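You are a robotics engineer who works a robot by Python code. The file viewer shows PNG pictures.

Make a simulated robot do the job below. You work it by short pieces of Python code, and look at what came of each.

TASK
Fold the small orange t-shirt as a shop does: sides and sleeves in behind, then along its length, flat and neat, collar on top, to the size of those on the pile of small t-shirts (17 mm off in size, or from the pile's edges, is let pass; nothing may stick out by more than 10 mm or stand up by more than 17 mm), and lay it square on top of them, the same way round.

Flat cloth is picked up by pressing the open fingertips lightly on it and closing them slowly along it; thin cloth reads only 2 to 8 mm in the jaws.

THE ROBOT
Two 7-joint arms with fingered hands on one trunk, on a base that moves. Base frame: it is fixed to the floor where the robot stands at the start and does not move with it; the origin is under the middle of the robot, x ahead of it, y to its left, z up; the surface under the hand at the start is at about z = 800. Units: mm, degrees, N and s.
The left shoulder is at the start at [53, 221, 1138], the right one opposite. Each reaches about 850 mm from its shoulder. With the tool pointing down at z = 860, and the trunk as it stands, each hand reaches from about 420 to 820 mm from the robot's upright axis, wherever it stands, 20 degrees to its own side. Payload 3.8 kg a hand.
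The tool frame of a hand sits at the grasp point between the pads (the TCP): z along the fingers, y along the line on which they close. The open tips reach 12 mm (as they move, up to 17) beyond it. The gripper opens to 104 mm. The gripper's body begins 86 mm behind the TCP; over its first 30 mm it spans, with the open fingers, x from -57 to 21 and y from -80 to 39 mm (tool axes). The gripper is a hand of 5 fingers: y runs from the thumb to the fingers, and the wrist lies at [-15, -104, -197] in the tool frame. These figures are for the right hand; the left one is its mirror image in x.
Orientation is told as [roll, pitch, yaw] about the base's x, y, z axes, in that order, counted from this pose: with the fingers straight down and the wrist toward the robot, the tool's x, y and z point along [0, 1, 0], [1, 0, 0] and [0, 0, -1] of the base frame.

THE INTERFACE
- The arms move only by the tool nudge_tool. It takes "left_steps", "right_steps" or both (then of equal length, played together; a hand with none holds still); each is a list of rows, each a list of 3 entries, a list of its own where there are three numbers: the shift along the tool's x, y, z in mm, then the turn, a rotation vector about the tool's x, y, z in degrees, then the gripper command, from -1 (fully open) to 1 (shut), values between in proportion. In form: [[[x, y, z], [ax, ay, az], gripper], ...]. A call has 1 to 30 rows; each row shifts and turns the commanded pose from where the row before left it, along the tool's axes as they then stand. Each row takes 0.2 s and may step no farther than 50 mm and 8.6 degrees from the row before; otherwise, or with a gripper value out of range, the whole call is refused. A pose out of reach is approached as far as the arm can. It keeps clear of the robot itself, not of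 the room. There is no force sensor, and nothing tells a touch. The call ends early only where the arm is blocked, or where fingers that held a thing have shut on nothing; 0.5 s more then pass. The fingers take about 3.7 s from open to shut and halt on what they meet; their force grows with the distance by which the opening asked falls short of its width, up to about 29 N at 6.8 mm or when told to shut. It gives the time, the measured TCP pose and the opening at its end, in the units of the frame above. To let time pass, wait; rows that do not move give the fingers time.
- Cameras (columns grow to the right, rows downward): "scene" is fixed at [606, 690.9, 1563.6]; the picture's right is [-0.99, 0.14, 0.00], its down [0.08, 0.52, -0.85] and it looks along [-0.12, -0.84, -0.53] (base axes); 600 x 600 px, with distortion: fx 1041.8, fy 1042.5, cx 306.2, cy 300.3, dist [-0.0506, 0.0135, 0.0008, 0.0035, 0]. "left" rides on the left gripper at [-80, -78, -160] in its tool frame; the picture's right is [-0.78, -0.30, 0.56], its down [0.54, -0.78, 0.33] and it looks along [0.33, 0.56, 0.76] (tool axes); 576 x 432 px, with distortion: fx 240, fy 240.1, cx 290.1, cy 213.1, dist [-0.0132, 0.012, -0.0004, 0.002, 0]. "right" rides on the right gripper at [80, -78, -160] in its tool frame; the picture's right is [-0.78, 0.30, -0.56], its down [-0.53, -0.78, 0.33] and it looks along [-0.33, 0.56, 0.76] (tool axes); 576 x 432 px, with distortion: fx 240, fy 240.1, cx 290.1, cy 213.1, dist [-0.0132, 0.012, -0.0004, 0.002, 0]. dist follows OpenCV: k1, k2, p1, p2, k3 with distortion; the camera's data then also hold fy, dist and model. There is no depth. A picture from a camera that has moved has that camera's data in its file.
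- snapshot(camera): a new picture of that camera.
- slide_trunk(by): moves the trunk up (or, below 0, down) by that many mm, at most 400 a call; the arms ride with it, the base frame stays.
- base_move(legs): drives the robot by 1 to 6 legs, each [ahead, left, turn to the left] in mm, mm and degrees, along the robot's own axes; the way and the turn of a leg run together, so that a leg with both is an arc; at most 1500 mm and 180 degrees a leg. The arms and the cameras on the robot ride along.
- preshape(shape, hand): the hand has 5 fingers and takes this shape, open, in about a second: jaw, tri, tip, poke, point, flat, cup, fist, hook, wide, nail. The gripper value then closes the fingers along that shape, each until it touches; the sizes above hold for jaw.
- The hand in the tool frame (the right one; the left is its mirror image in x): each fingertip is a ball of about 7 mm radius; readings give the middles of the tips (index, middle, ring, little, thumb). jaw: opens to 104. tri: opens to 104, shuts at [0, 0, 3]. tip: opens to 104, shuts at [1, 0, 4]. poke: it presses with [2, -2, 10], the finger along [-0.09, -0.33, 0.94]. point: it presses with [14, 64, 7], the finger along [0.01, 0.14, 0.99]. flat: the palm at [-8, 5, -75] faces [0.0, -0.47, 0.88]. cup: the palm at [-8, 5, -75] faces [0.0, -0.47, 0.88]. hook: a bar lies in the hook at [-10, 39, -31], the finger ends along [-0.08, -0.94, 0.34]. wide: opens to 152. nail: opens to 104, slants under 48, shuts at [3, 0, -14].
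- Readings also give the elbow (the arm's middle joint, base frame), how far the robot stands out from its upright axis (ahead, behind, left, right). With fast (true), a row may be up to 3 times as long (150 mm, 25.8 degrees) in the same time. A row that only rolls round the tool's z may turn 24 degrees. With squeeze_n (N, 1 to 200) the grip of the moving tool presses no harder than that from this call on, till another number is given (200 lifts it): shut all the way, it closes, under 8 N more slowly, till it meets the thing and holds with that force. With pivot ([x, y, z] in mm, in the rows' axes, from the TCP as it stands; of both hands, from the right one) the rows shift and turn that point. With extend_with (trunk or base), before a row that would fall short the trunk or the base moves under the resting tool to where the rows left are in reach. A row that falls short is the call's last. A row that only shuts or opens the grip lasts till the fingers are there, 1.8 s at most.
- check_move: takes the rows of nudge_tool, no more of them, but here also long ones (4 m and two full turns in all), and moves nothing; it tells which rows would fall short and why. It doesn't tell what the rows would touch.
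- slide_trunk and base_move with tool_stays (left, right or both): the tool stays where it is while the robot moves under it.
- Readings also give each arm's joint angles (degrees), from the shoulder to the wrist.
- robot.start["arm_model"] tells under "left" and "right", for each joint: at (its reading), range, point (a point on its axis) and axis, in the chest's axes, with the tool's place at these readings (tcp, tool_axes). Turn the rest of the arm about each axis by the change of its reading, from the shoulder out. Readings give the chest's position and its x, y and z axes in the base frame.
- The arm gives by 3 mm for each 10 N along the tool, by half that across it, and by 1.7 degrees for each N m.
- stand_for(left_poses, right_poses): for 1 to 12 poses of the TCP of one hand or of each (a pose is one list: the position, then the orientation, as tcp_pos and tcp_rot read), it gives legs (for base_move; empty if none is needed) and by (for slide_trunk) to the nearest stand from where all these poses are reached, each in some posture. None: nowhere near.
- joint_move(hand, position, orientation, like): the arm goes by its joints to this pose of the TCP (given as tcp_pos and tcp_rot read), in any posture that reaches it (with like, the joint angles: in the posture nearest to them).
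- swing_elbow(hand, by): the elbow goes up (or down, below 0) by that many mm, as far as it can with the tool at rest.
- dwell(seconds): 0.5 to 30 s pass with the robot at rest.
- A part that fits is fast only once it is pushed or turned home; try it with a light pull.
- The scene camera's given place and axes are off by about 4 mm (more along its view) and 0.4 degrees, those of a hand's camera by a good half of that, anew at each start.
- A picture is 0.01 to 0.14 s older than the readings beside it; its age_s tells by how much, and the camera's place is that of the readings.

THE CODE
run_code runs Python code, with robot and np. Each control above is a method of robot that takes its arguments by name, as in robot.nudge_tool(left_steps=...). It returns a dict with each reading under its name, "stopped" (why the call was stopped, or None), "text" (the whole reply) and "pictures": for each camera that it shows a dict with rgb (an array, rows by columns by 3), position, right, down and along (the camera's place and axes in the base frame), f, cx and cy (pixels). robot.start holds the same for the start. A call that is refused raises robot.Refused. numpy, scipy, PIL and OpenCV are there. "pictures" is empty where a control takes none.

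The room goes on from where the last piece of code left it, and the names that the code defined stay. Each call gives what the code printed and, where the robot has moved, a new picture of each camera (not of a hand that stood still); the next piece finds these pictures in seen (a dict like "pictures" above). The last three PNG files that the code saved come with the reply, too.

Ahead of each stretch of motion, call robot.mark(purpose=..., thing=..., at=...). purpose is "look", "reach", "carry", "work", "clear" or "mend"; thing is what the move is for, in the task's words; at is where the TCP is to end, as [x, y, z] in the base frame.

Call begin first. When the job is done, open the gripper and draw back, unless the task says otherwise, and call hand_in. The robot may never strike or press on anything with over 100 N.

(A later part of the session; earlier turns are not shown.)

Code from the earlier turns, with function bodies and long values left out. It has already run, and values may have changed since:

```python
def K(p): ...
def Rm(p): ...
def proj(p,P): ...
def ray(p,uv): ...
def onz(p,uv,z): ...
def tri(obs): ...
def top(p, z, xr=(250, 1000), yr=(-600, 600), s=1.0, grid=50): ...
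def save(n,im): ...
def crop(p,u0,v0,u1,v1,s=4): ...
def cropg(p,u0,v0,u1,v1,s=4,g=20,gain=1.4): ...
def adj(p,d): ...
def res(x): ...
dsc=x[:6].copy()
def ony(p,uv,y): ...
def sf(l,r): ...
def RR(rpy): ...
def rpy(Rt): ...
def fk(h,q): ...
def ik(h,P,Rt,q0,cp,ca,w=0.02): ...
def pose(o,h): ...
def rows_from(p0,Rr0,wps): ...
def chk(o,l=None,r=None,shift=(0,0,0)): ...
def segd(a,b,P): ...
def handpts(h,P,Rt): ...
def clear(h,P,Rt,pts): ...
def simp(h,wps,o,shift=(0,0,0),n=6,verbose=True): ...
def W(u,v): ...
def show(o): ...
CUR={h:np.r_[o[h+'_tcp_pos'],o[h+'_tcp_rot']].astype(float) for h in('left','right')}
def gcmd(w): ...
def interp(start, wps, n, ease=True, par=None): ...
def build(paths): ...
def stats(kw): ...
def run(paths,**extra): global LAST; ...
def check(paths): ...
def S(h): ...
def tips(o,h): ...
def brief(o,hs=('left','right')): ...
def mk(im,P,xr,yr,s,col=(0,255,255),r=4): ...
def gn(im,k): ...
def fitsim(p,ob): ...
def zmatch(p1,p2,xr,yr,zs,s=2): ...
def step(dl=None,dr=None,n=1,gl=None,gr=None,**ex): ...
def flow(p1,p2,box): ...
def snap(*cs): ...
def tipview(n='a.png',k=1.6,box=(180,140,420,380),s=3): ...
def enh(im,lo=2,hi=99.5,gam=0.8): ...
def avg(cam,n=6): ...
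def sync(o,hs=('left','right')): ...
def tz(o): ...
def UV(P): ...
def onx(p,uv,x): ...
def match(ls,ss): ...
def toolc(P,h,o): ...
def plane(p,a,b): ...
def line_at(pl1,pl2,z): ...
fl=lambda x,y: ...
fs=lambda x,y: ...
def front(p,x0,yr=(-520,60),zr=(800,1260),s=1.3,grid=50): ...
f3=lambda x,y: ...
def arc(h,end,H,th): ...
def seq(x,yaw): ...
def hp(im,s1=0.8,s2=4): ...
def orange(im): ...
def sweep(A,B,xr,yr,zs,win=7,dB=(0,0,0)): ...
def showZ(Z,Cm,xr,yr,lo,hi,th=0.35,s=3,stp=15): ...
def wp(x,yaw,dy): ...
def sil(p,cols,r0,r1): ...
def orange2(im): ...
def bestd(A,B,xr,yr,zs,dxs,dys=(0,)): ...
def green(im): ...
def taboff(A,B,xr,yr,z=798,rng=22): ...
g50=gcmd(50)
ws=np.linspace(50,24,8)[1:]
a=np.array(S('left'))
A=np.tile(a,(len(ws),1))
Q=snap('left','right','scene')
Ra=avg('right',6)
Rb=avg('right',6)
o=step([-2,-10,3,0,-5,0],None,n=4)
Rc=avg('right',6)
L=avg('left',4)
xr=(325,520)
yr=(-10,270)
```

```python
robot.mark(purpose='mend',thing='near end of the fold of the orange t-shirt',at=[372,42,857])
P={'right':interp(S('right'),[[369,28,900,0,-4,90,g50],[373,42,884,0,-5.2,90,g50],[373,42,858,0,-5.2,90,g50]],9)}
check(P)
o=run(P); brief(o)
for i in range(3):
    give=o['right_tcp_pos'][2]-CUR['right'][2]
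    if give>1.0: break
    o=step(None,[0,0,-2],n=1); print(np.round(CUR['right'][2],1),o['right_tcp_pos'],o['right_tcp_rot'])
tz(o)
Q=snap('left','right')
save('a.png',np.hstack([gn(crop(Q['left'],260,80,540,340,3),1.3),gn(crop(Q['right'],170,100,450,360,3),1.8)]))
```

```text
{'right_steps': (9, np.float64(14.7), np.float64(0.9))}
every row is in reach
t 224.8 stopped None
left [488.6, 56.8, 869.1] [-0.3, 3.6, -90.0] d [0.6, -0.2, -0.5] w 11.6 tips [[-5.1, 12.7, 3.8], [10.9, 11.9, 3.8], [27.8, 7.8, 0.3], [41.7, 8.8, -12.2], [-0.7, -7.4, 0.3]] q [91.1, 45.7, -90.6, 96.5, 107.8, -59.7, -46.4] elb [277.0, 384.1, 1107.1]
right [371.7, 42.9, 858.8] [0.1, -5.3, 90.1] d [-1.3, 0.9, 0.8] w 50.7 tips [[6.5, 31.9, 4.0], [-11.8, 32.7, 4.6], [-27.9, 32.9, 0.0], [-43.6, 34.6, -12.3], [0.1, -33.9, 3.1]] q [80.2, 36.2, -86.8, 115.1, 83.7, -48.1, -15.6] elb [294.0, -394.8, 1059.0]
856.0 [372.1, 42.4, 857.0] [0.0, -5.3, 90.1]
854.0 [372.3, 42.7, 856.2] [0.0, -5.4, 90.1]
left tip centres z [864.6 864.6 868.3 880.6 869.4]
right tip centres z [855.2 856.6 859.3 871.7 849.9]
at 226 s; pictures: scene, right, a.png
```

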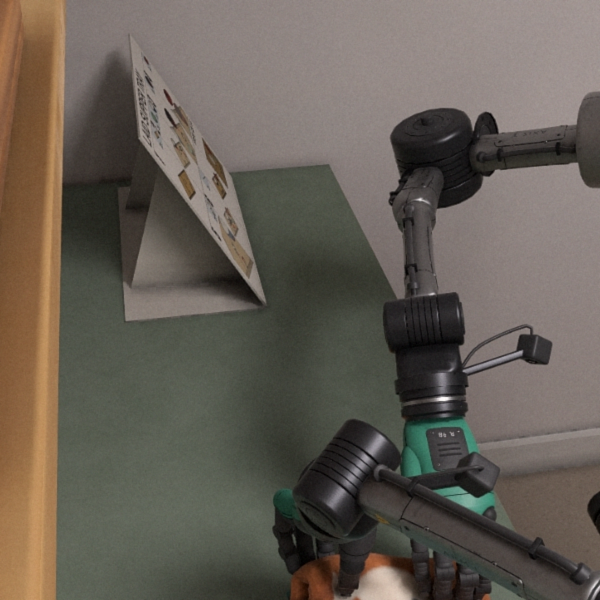

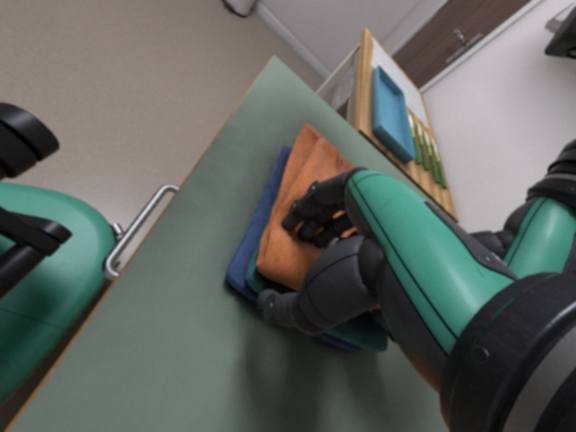

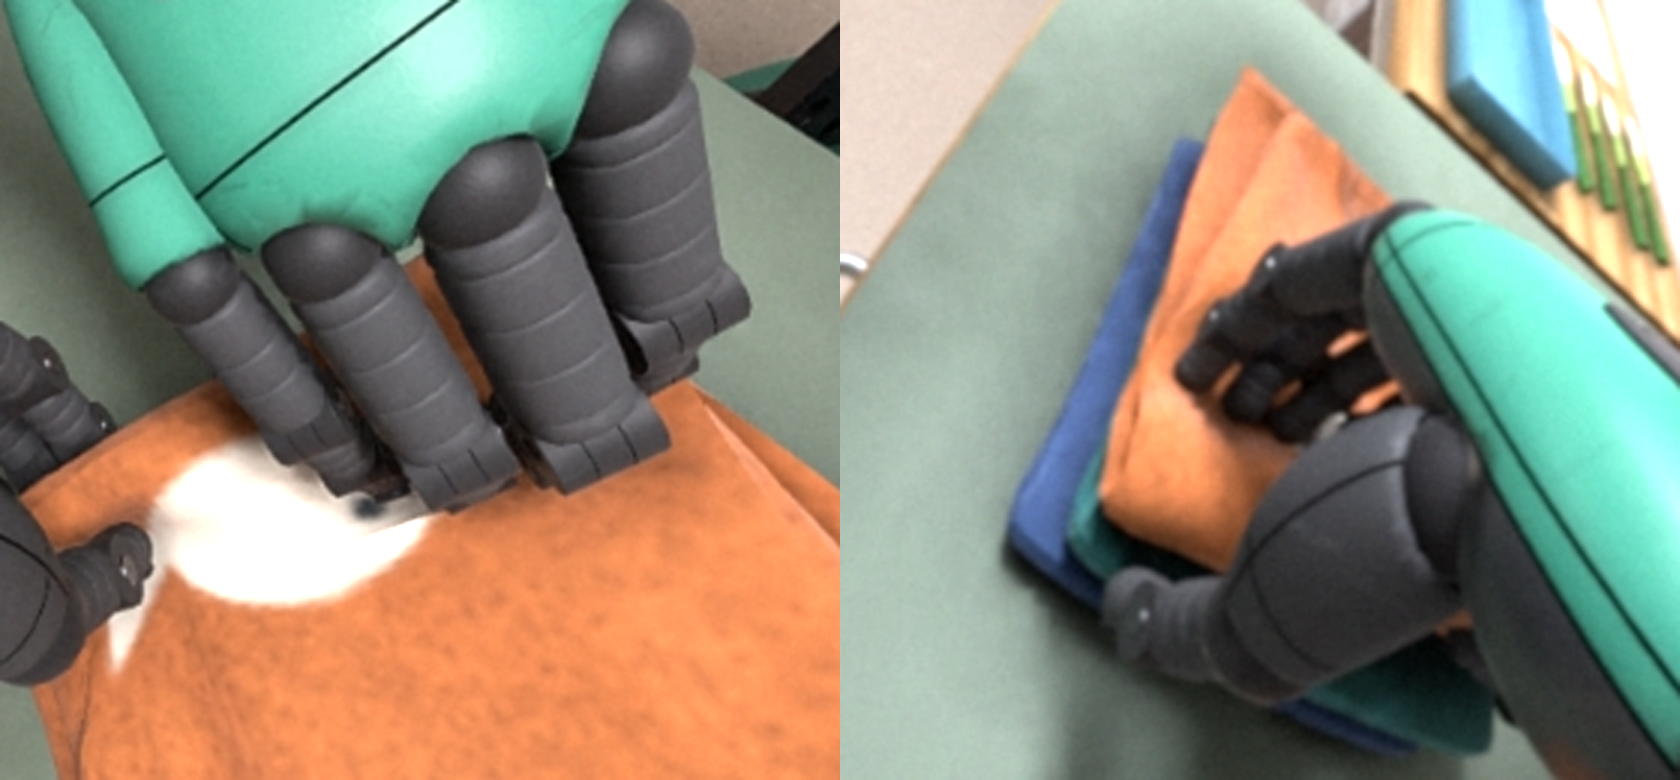

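```python
ws=np.linspace(50,24,8)[1:]
a=np.array(S('right')); A=np.tile(a,(len(ws),1))
A[:,1]=a[1]+15*np.arange(1,8)/7; A[:,2]=854.8; A[:,4]=-np.degrees(np.arcsin(6.0/(ws+16))); A[:,6]=[gcmd(w) for w in ws]
o=run({'right':A},squeeze_n=7); brief(o,('right',))
o=step(None,[0,7,0],n=4,gr=1,squeeze_n=13); brief(o,('right',))
o=step(None,[0,-2,12,0,2,0],n=3); Ra=avg('right',4)
o=step(None,[0,-13,2,0,3,0],n=4); brief(o,('right',)); Rb=avg('right',6); L=avg('left',4)
xr=(325,520); yr=(-10,270)
save('a.png',np.hstack([gn(top(Ra,854,xr,yr,3,25),1.6),gn(top(Rb,854,xr,yr,3,25),1.6)]))
save('b.png',gn(L['rgb'],1.2))
```

```text
t 228.2 stopped None
right [372.1, 56.7, 855.9] [0.1, -8.6, 89.9] d [-0.9, -0.3, 1.1] w 26.4 tips [[6.1, 17.9, 2.9], [-11.0, 20.6, 3.0], [-27.0, 16.9, 0.4], [-42.5, 19.5, -12.4], [-0.4, -15.5, 2.0]] q [79.2, 35.4, -87.4, 114.0, 83.8, -44.1, -16.5] elb [294.0, -391.0, 1053.1]
t 229.5 stopped None
right [372.0, 62.9, 856.5] [0.1, -8.6, 89.8] d [-1.0, -1.1, 1.7] w 15.6 tips [[6.2, 12.8, 3.3], [-11.1, 14.1, 2.4], [-28.4, 12.1, 0.8], [-43.2, 12.0, -12.3], [0.7, -8.0, 0.7]] q [79.3, 34.2, -87.4, 113.5, 83.0, -44.2, -15.4] elb [296.9, -385.9, 1053.0]
t 232.0 stopped None
right [372.4, 48.3, 869.1] [0.1, -3.7, 90.0] d [-0.6, -0.7, 0.3] w 8.4 tips [[7.2, 12.3, 3.5], [-11.1, 10.5, 2.6], [-28.2, 8.2, 1.6], [-43.8, 8.5, -11.9], [1.2, -8.0, 1.6]] q [82.6, 34.3, -86.9, 114.6, 83.9, -50.1, -13.1] elb [301.8, -386.9, 1066.9]
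at 232 s; pictures: scene, right, a.png, b.png
```

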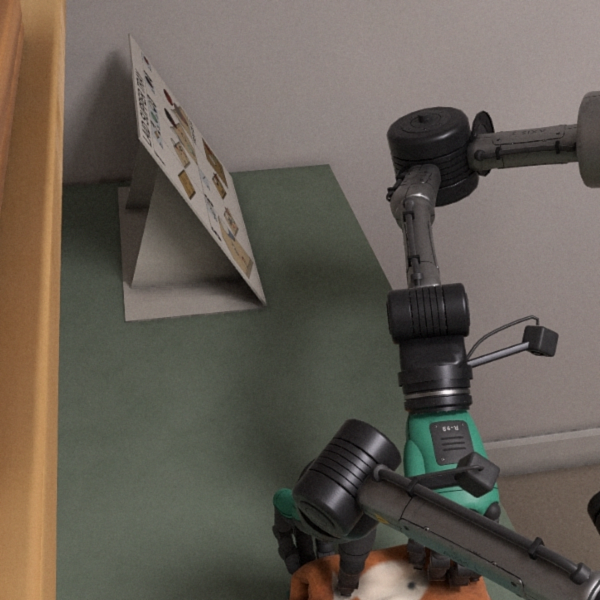

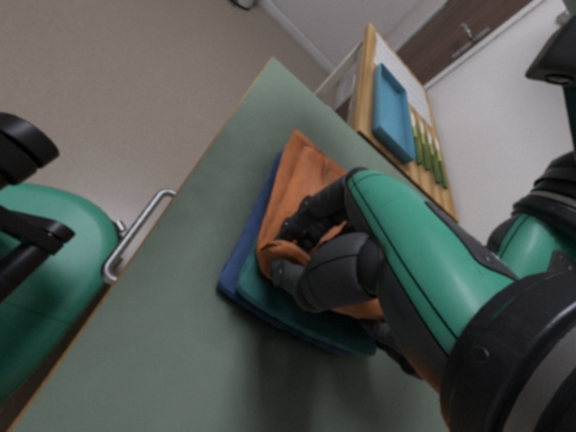

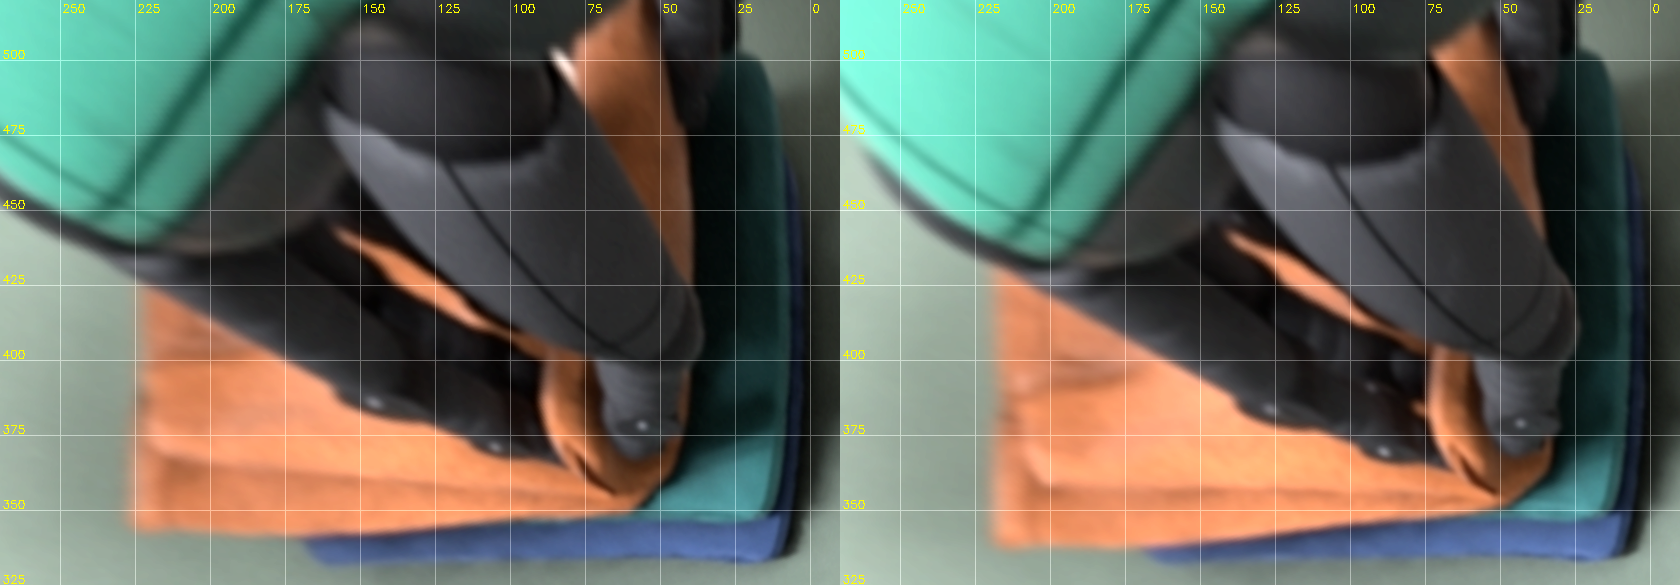

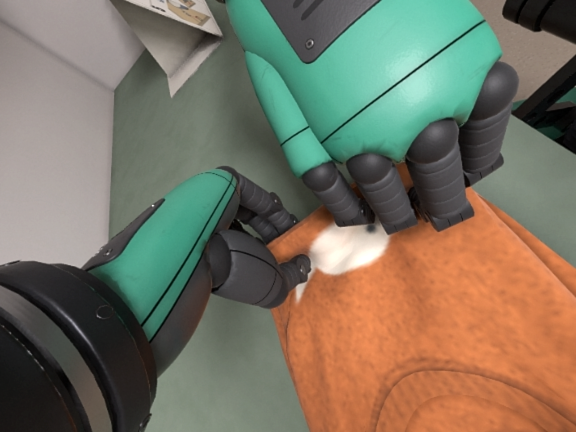

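```python
o=step([0,-4,-3],[1,-3,-4],n=3)
robot.mark(purpose='clear',thing='fold of the orange t-shirt',at=[488,35,900])
o=step([0,-17,0,0,-3,0],[0,-17,0,0,3,0],n=9,gl=gcmd(48),gr=gcmd(48),squeeze_n=6); brief(o)
Q=snap('left','right','scene')
save('a.png',np.hstack([gn(crop(Q['left'],200,140,480,400,3),1.3),gn(crop(Q['right'],170,100,450,360,3),1.8)]))
save('b.png',gn(crop(Q['scene'],260,500,510,600,5),1.4))
```

```text
t 235.3 stopped None
left [488.1, 36.0, 866.8] [-0.2, 0.7, -90.0] d [0.1, 0.0, 0.2] w 46.0 tips [[-5.4, 32.1, 4.1], [10.6, 30.9, 4.3], [27.8, 31.6, 0.1], [42.1, 34.3, -12.1], [-0.3, -31.4, 3.1]] q [89.3, 44.1, -89.5, 96.0, 108.3, -57.4, -46.5] elb [281.1, 377.8, 1100.0]
right [372.9, 28.9, 864.8] [0.1, -0.9, 89.9] d [-1.1, -0.1, 0.0] w 45.3 tips [[5.8, 30.9, 4.0], [-10.8, 30.8, 4.0], [-28.3, 30.2, 0.6], [-42.8, 33.3, -12.4], [-0.5, -31.2, 3.9]] q [83.0, 36.2, -87.2, 115.5, 84.3, -52.5, -13.8] elb [298.1, -395.0, 1070.1]
at 235 s; pictures: scene, right, left, a.png, b.png
```

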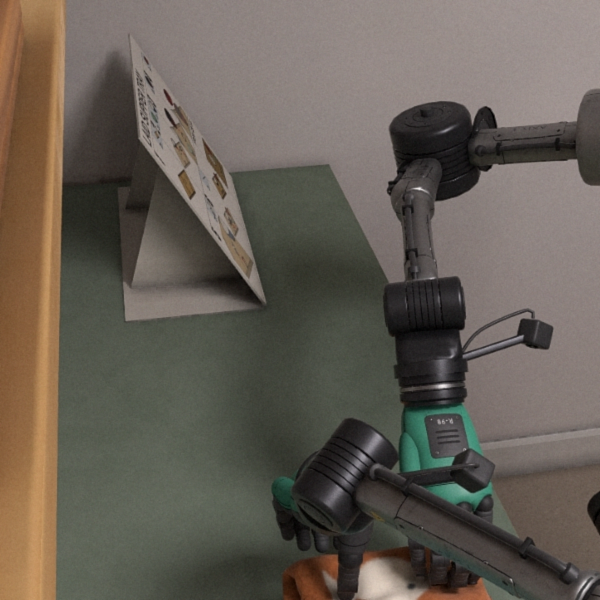

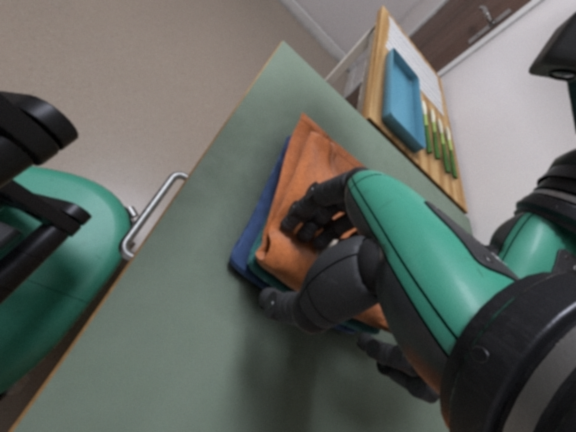

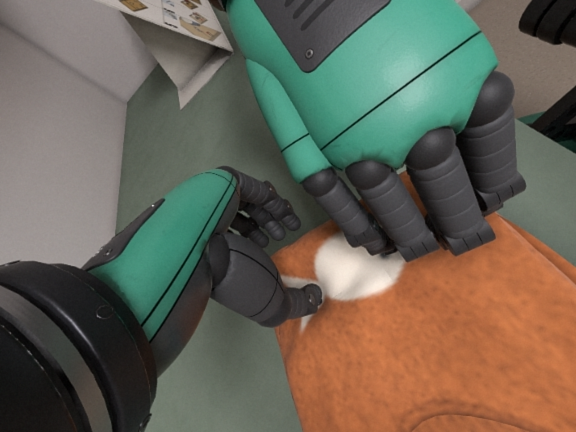

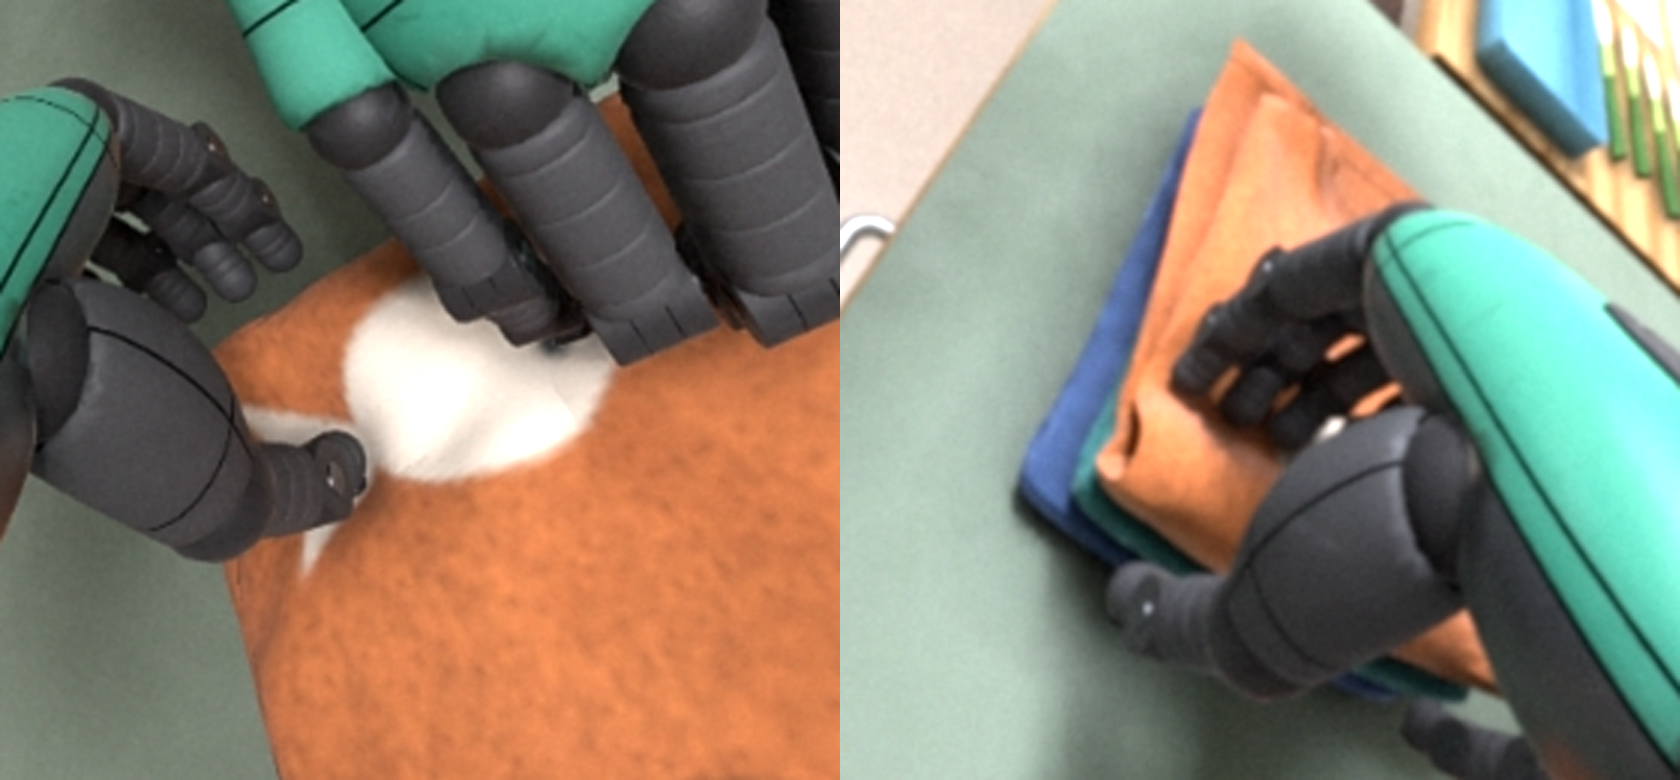

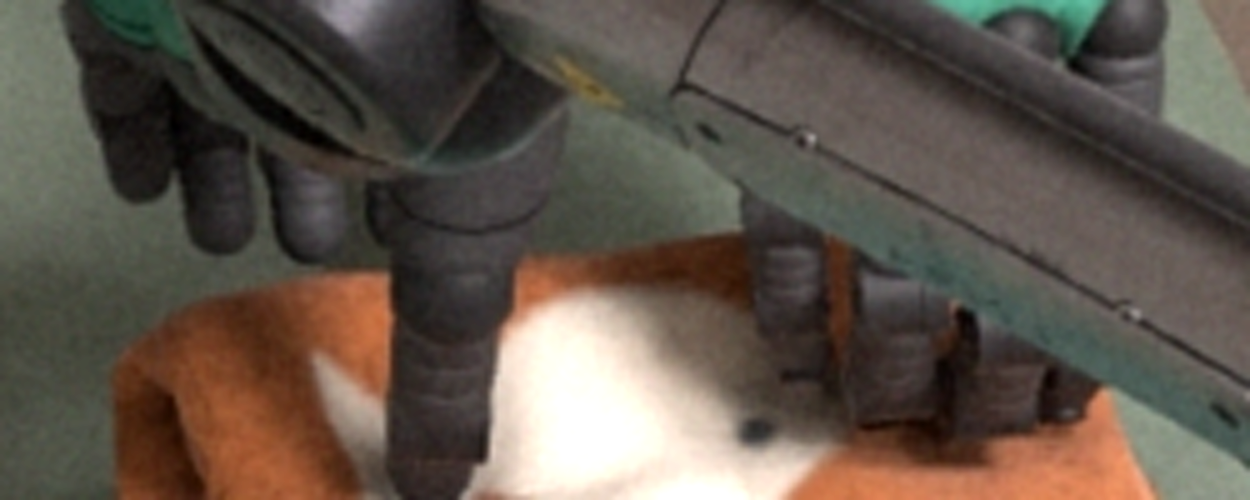

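```python
robot.mark(purpose='mend',thing='shoulders of the folded orange t-shirt',at=[500,195,862])
g=gcmd(40)
P={'left':interp(S('left'),[[489,40,898,0,0.6,-90,gcmd(48)],[505,165,940,0,0.6,-90,g]],8),
   'right':interp(S('right'),[[372,32,898,0,0,90,gcmd(48)],[366,92,935,0,0,90,g]],8)}
o=run(P); brief(o)
L=avg('left',16); R=avg('right',16); sc=avg('scene',12); sc2=adj(sc,dsc); L7,R8,S7=L,R,sc2
xr=(325,560); yr=(-10,270)
save('a.png',np.hstack([gn(top(R,852,xr,yr,3,25),1.6),gn(top(L,854,xr,yr,3,25),1.4)]))
save('b.png',gn(crop(sc,260,500,510,600,5),1.4))
print(np.round(L['position']),np.round(R['position']))
```

```text
t 237.5 stopped None
left [505.1, 164.4, 939.9] [-0.2, 0.5, -90.0] d [0.1, -0.6, -0.1] w 39.5 tips [[-6.1, 26.7, 3.7], [10.8, 26.7, 3.6], [27.9, 27.2, 1.0], [41.5, 30.3, -12.0], [0.2, -27.9, 2.9]] q [93.9, 57.8, -83.9, 92.3, 118.7, -72.5, -60.0] elb [233.2, 427.0, 1127.0]
right [364.9, 92.0, 934.9] [-0.3, 0.1, 89.9] d [-1.1, 0.0, -0.1] w 39.8 tips [[6.2, 26.8, 4.0], [-11.2, 26.8, 4.3], [-27.2, 27.0, 0.1], [-42.3, 29.3, -11.8], [-0.4, -27.9, 3.2]] q [91.2, 23.6, -84.0, 110.9, 86.7, -58.4, -3.8] elb [329.9, -337.1, 1106.1]
[ 426.  241. 1100.] [ 283.   14. 1095.]
at 237 s; pictures: scene, right, left, a.png, b.png
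```

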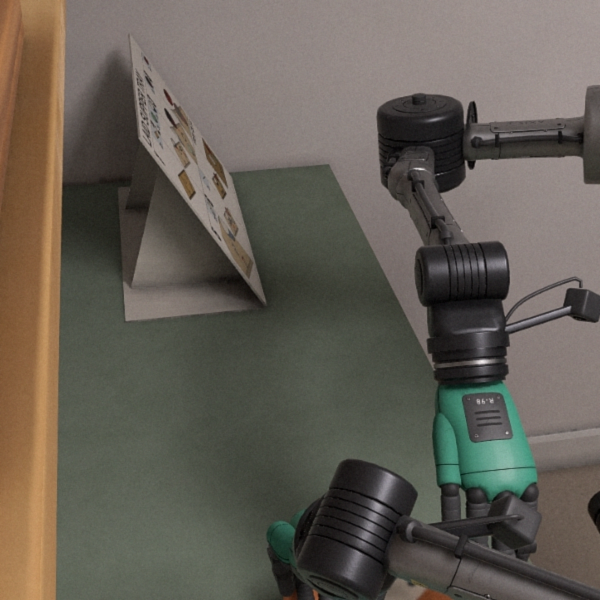

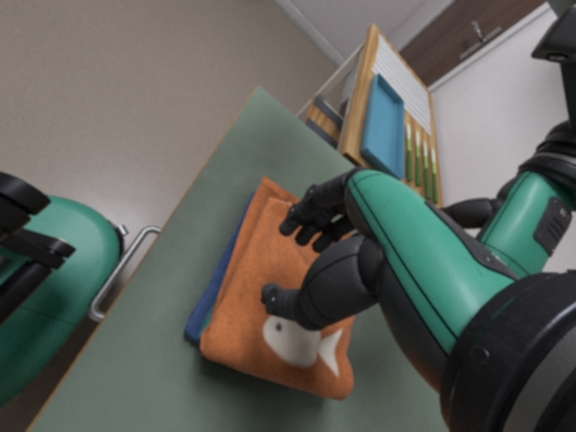

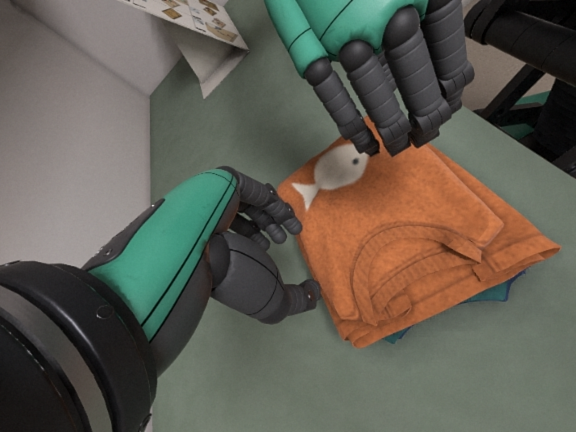

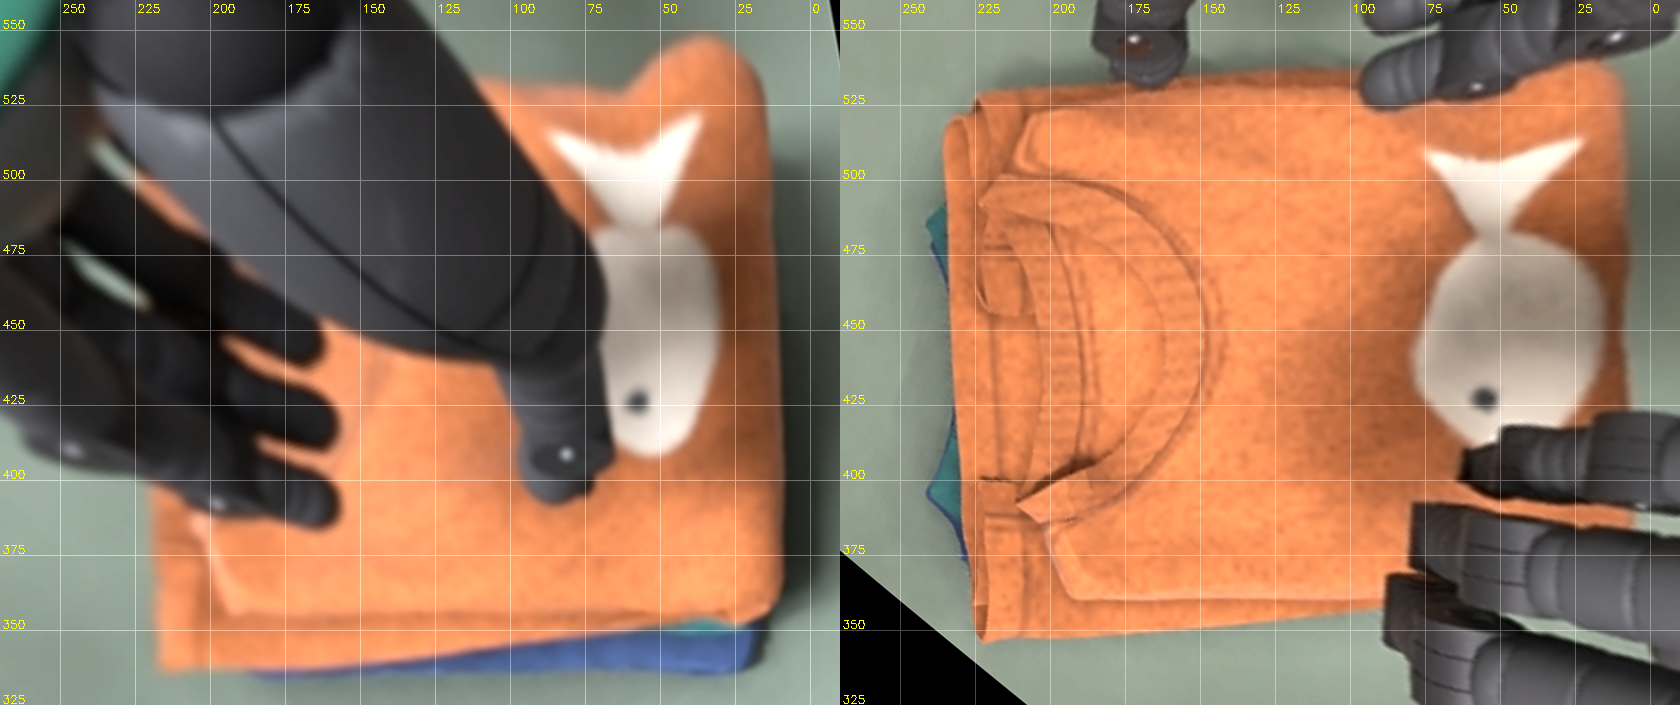

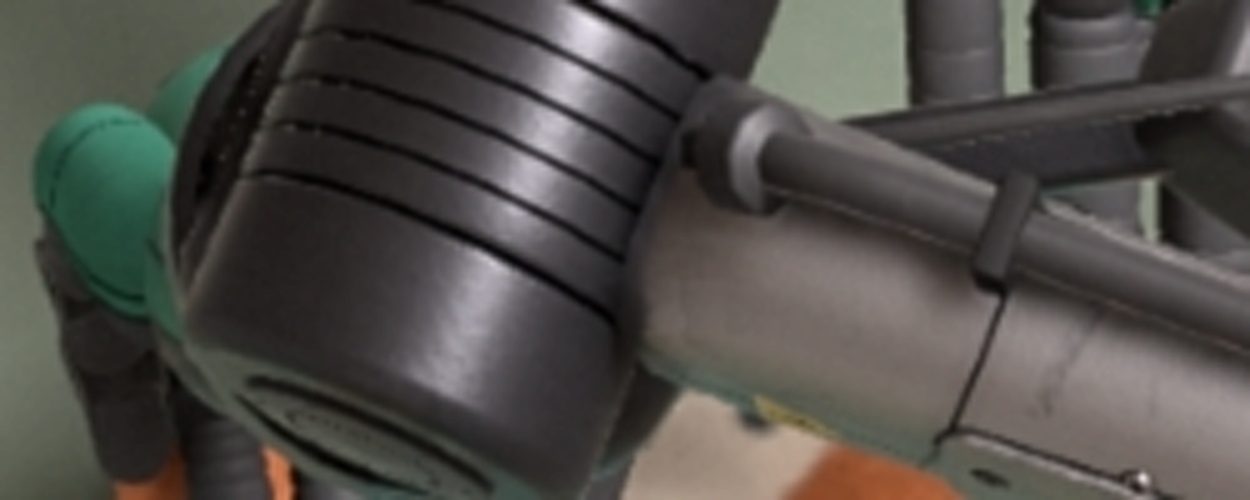

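```python
xr=(335,555); yr=(0,245); zs=np.arange(842,900,1.)
b=bestd(L,R,xr,yr,zs[::3],range(0,12,2),(6,)); print(b)
Z,Cm=sweep(L,R,xr,yr,zs,win=5,dB=(b[0][1],6,0))
save('a.png',np.hstack([showZ(Z,Cm,xr,yr,840,900,0.4,4,10),gn(top(L,865,xr,yr,4,25),1.3)[:,480:]]))
save('b.png',np.hstack([gn(crop(L,260,110,400,250,6),1.4),gn(crop(R,230,280,370,420,6),1.6)]))
```

```text
[(0.501, 8, 6), (0.47, 6, 6), (0.463, 10, 6), (0.424, 4, 6)]
at 237 s; pictures: a.png, b.png
```

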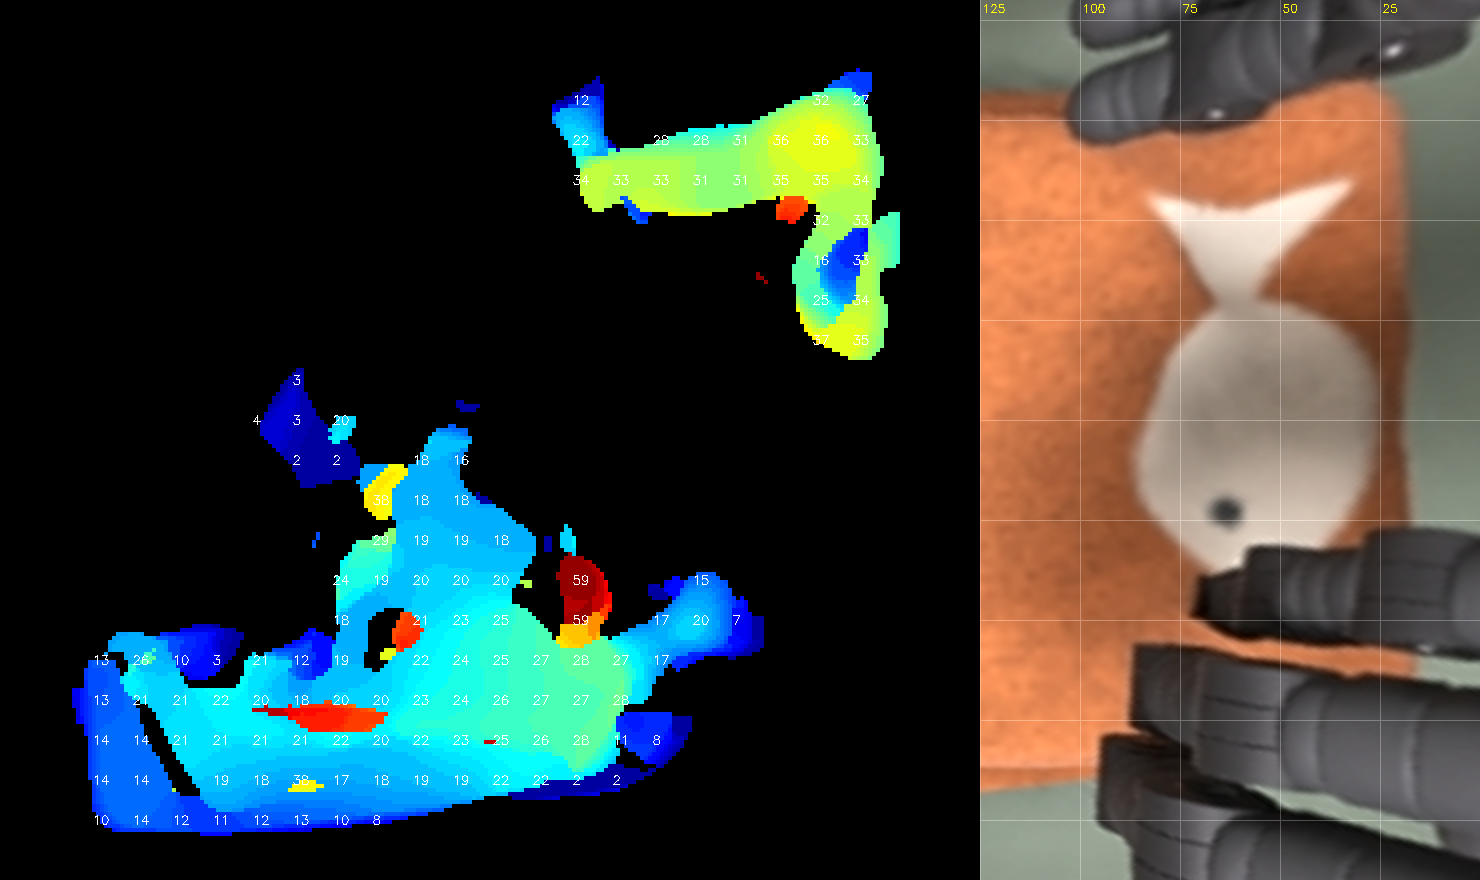

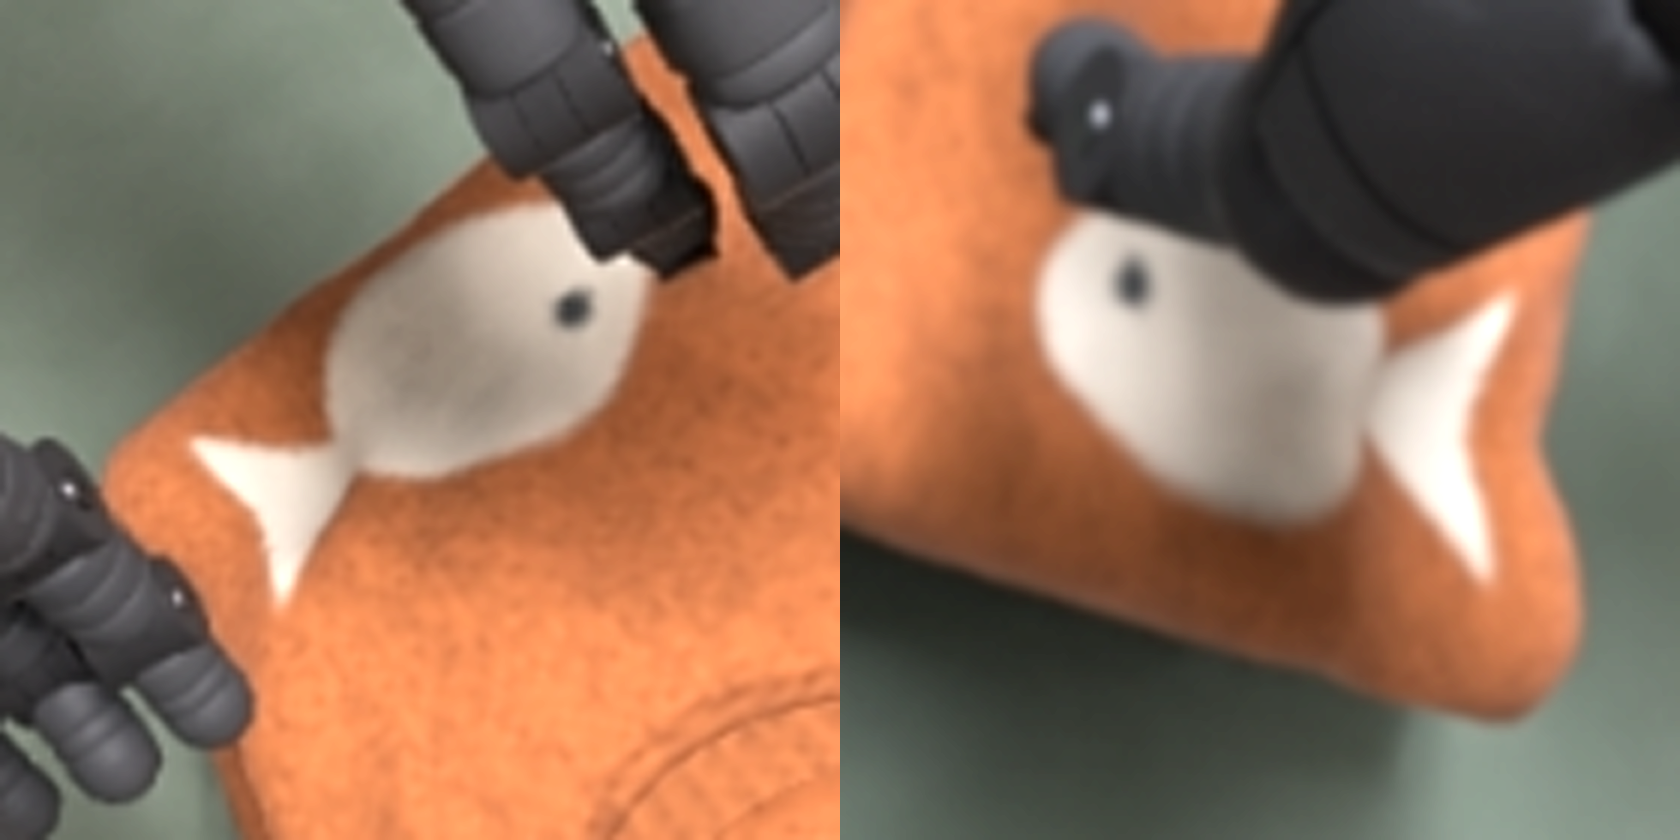

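```python
g=gcmd(20)
P={'left':interp(S('left'),[[500,186,885,0,0.8,-90,g],[499,187,861,0,0.8,-90,g]],8,par=[0,0.65,1]),
   'right':interp(S('right'),[[373,163,885,0,0.8,90,g],[374,167,859.5,0,0.8,90,g]],8,par=[0,0.65,1])}
o=run(P); brief(o); La=avg('left',3); Ra=avg('right',3)
o=step([0,12,0],[-2,16,0],n=6); brief(o)
L=avg('left',6); R=avg('right',6)
xr=(325,550); yr=(100,260)
save('a.png',np.hstack([gn(top(Ra,857,xr,yr,3,25),1.6),gn(top(R,857,xr,yr,3,25),1.6),gn(top(La,855,xr,yr,3,25),1.4),gn(top(L,855,xr,yr,3,25),1.4)]))
```

```text
t 239.5 stopped None
left [499.3, 187.1, 861.4] [-0.2, 0.7, -90.0] d [0.3, 0.1, 0.4] w 19.3 tips [[-5.8, 15.8, 3.7], [11.1, 14.7, 4.4], [27.8, 12.8, 1.5], [42.0, 15.5, -12.5], [-0.1, -14.0, 2.2]] q [86.8, 59.7, -87.1, 90.9, 117.6, -66.1, -68.0] elb [221.9, 433.0, 1104.7]
right [372.5, 167.3, 860.3] [-0.1, 0.7, 90.0] d [-1.5, 0.3, 0.8] w 19.9 tips [[6.5, 16.4, 3.5], [-11.1, 16.9, 4.1], [-27.2, 17.7, -0.5], [-43.3, 19.1, -11.1], [-0.6, -16.6, 2.9]] q [86.1, 8.5, -90.8, 94.8, 79.8, -52.2, -4.3] elb [339.1, -260.0, 1074.9]
t 241.4 stopped None
left [499.3, 198.6, 861.8] [-0.2, 0.6, -90.0] d [0.3, -0.4, 0.8] w 13.7 tips [[-6.4, 13.4, 2.9], [11.4, 13.5, 4.1], [27.8, 8.5, 1.2], [42.3, 10.7, -11.1], [-0.1, -14.8, 2.2]] q [86.4, 60.8, -86.6, 90.2, 118.1, -67.0, -69.5] elb [218.0, 436.0, 1105.0]
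right [371.1, 182.5, 859.9] [-0.1, 0.7, 89.9] d [-0.9, -0.5, 0.4] w 19.5 tips [[5.9, 17.0, 4.7], [-11.3, 16.0, 3.4], [-27.2, 17.7, -0.5], [-43.3, 19.1, -11.1], [0.0, -16.9, 3.3]] q [85.9, 5.5, -90.7, 92.2, 79.3, -52.4, -3.7] elb [339.1, -244.9, 1073.9]
at 241 s; pictures: scene, right, left, a.png
```

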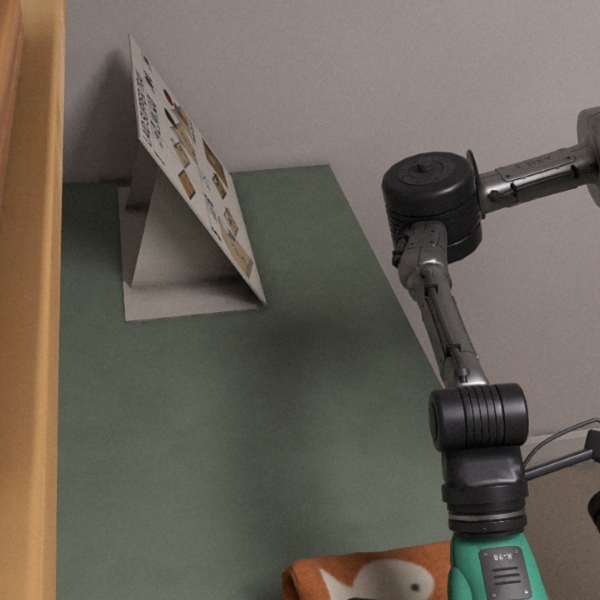

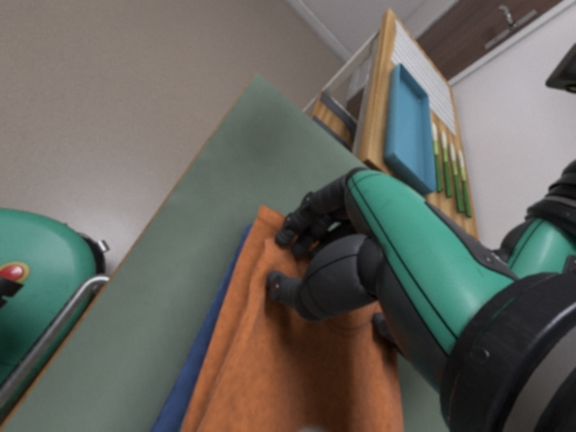

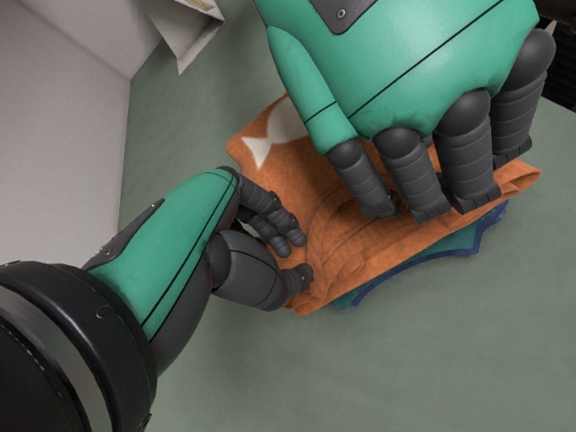

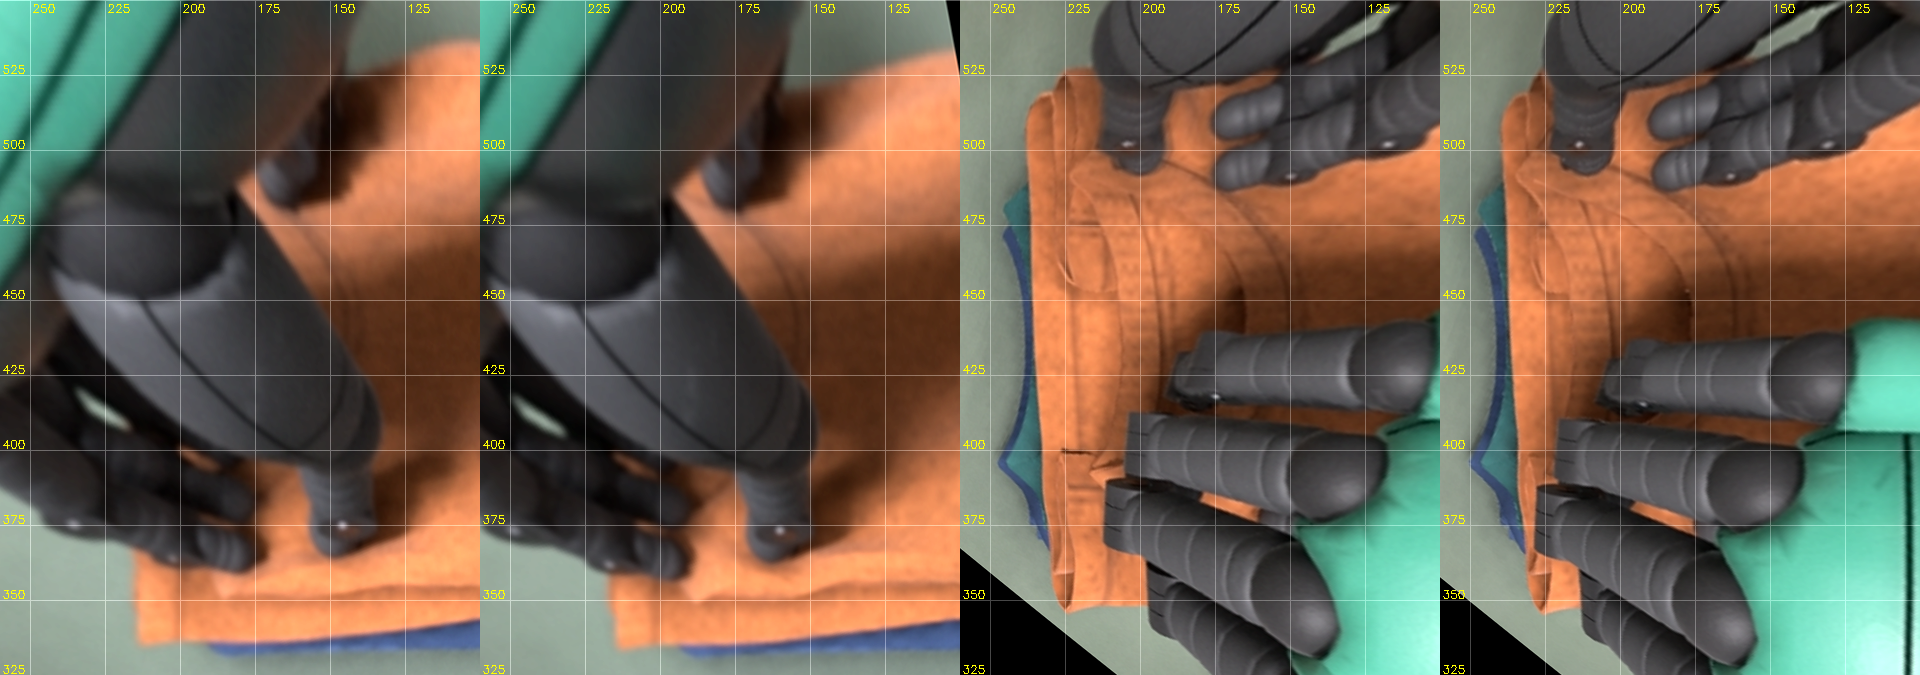

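```python
robot.mark(purpose='clear',thing='folded orange t-shirt on the pile',at=[520,190,950])
g=gcmd(40)
P={'left':interp(S('left'),[[500,199,890,0,0.6,-90,gcmd(22)],[525,185,960,0,0,-90,g]],8),
   'right':interp(S('right'),[[371,183,890,0,0.6,90,gcmd(22)],[352,150,935,0,0,90,gcmd(30)],[345,75,960,0,0,90,g]],8)}
o=run(P); brief(o)
L=avg('left',20); R=avg('right',20); sc=avg('scene',12); sc2=adj(sc,dsc); L8,R9,S8=L,R,sc2
xr=(325,560); yr=(-10,270)
save('a.png',np.hstack([gn(top(R,853,xr,yr,3,25),1.6),gn(top(L,855,xr,yr,3,25),1.4)]))
save('b.png',np.hstack([gn(crop(L,270,100,576,370,3),1.4),gn(crop(R,150,150,456,420,3),1.6)]))
print(np.round(L['position']),np.round(R['position']))
xr=(335,555); yr=(0,245); zs=np.arange(842,900,1.)
b=bestd(L,R,xr,yr,zs[::3],range(2,14,2),(6,)); print(b)
Z,Cm=sweep(L,R,xr,yr,zs,win=5,dB=(b[0][1],6,0))
save('c.png',showZ(Z,Cm,xr,yr,840,900,0.4,4,10))
```

```text
t 243.5 stopped None
left [525.7, 184.5, 960.0] [-0.3, 0.0, -90.0] d [0.7, -0.5, 0.0] w 39.5 tips [[-6.0, 27.7, 3.1], [10.4, 26.8, 3.9], [27.9, 28.3, 0.9], [42.5, 29.5, -12.8], [0.9, -28.2, 2.6]] q [96.7, 56.0, -83.9, 85.1, 121.4, -76.9, -63.6] elb [241.1, 422.0, 1134.1]
right [344.6, 74.2, 960.4] [-0.3, 0.0, 89.9] d [-0.4, -0.8, 0.4] w 39.6 tips [[5.9, 25.9, 3.6], [-11.0, 26.7, 4.0], [-27.5, 27.3, -0.1], [-41.9, 30.1, -12.1], [0.1, -27.7, 2.9]] q [93.3, 27.4, -81.5, 117.3, 88.5, -60.5, -0.5] elb [325.2, -355.0, 1116.0]
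[ 446.  262. 1120.] [ 263.   -4. 1120.]
[(0.45, 8, 6), (0.439, 6, 6), (0.421, 10, 6), (0.392, 4, 6)]
at 244 s; pictures: scene, right, left, a.png, b.png, c.png
```

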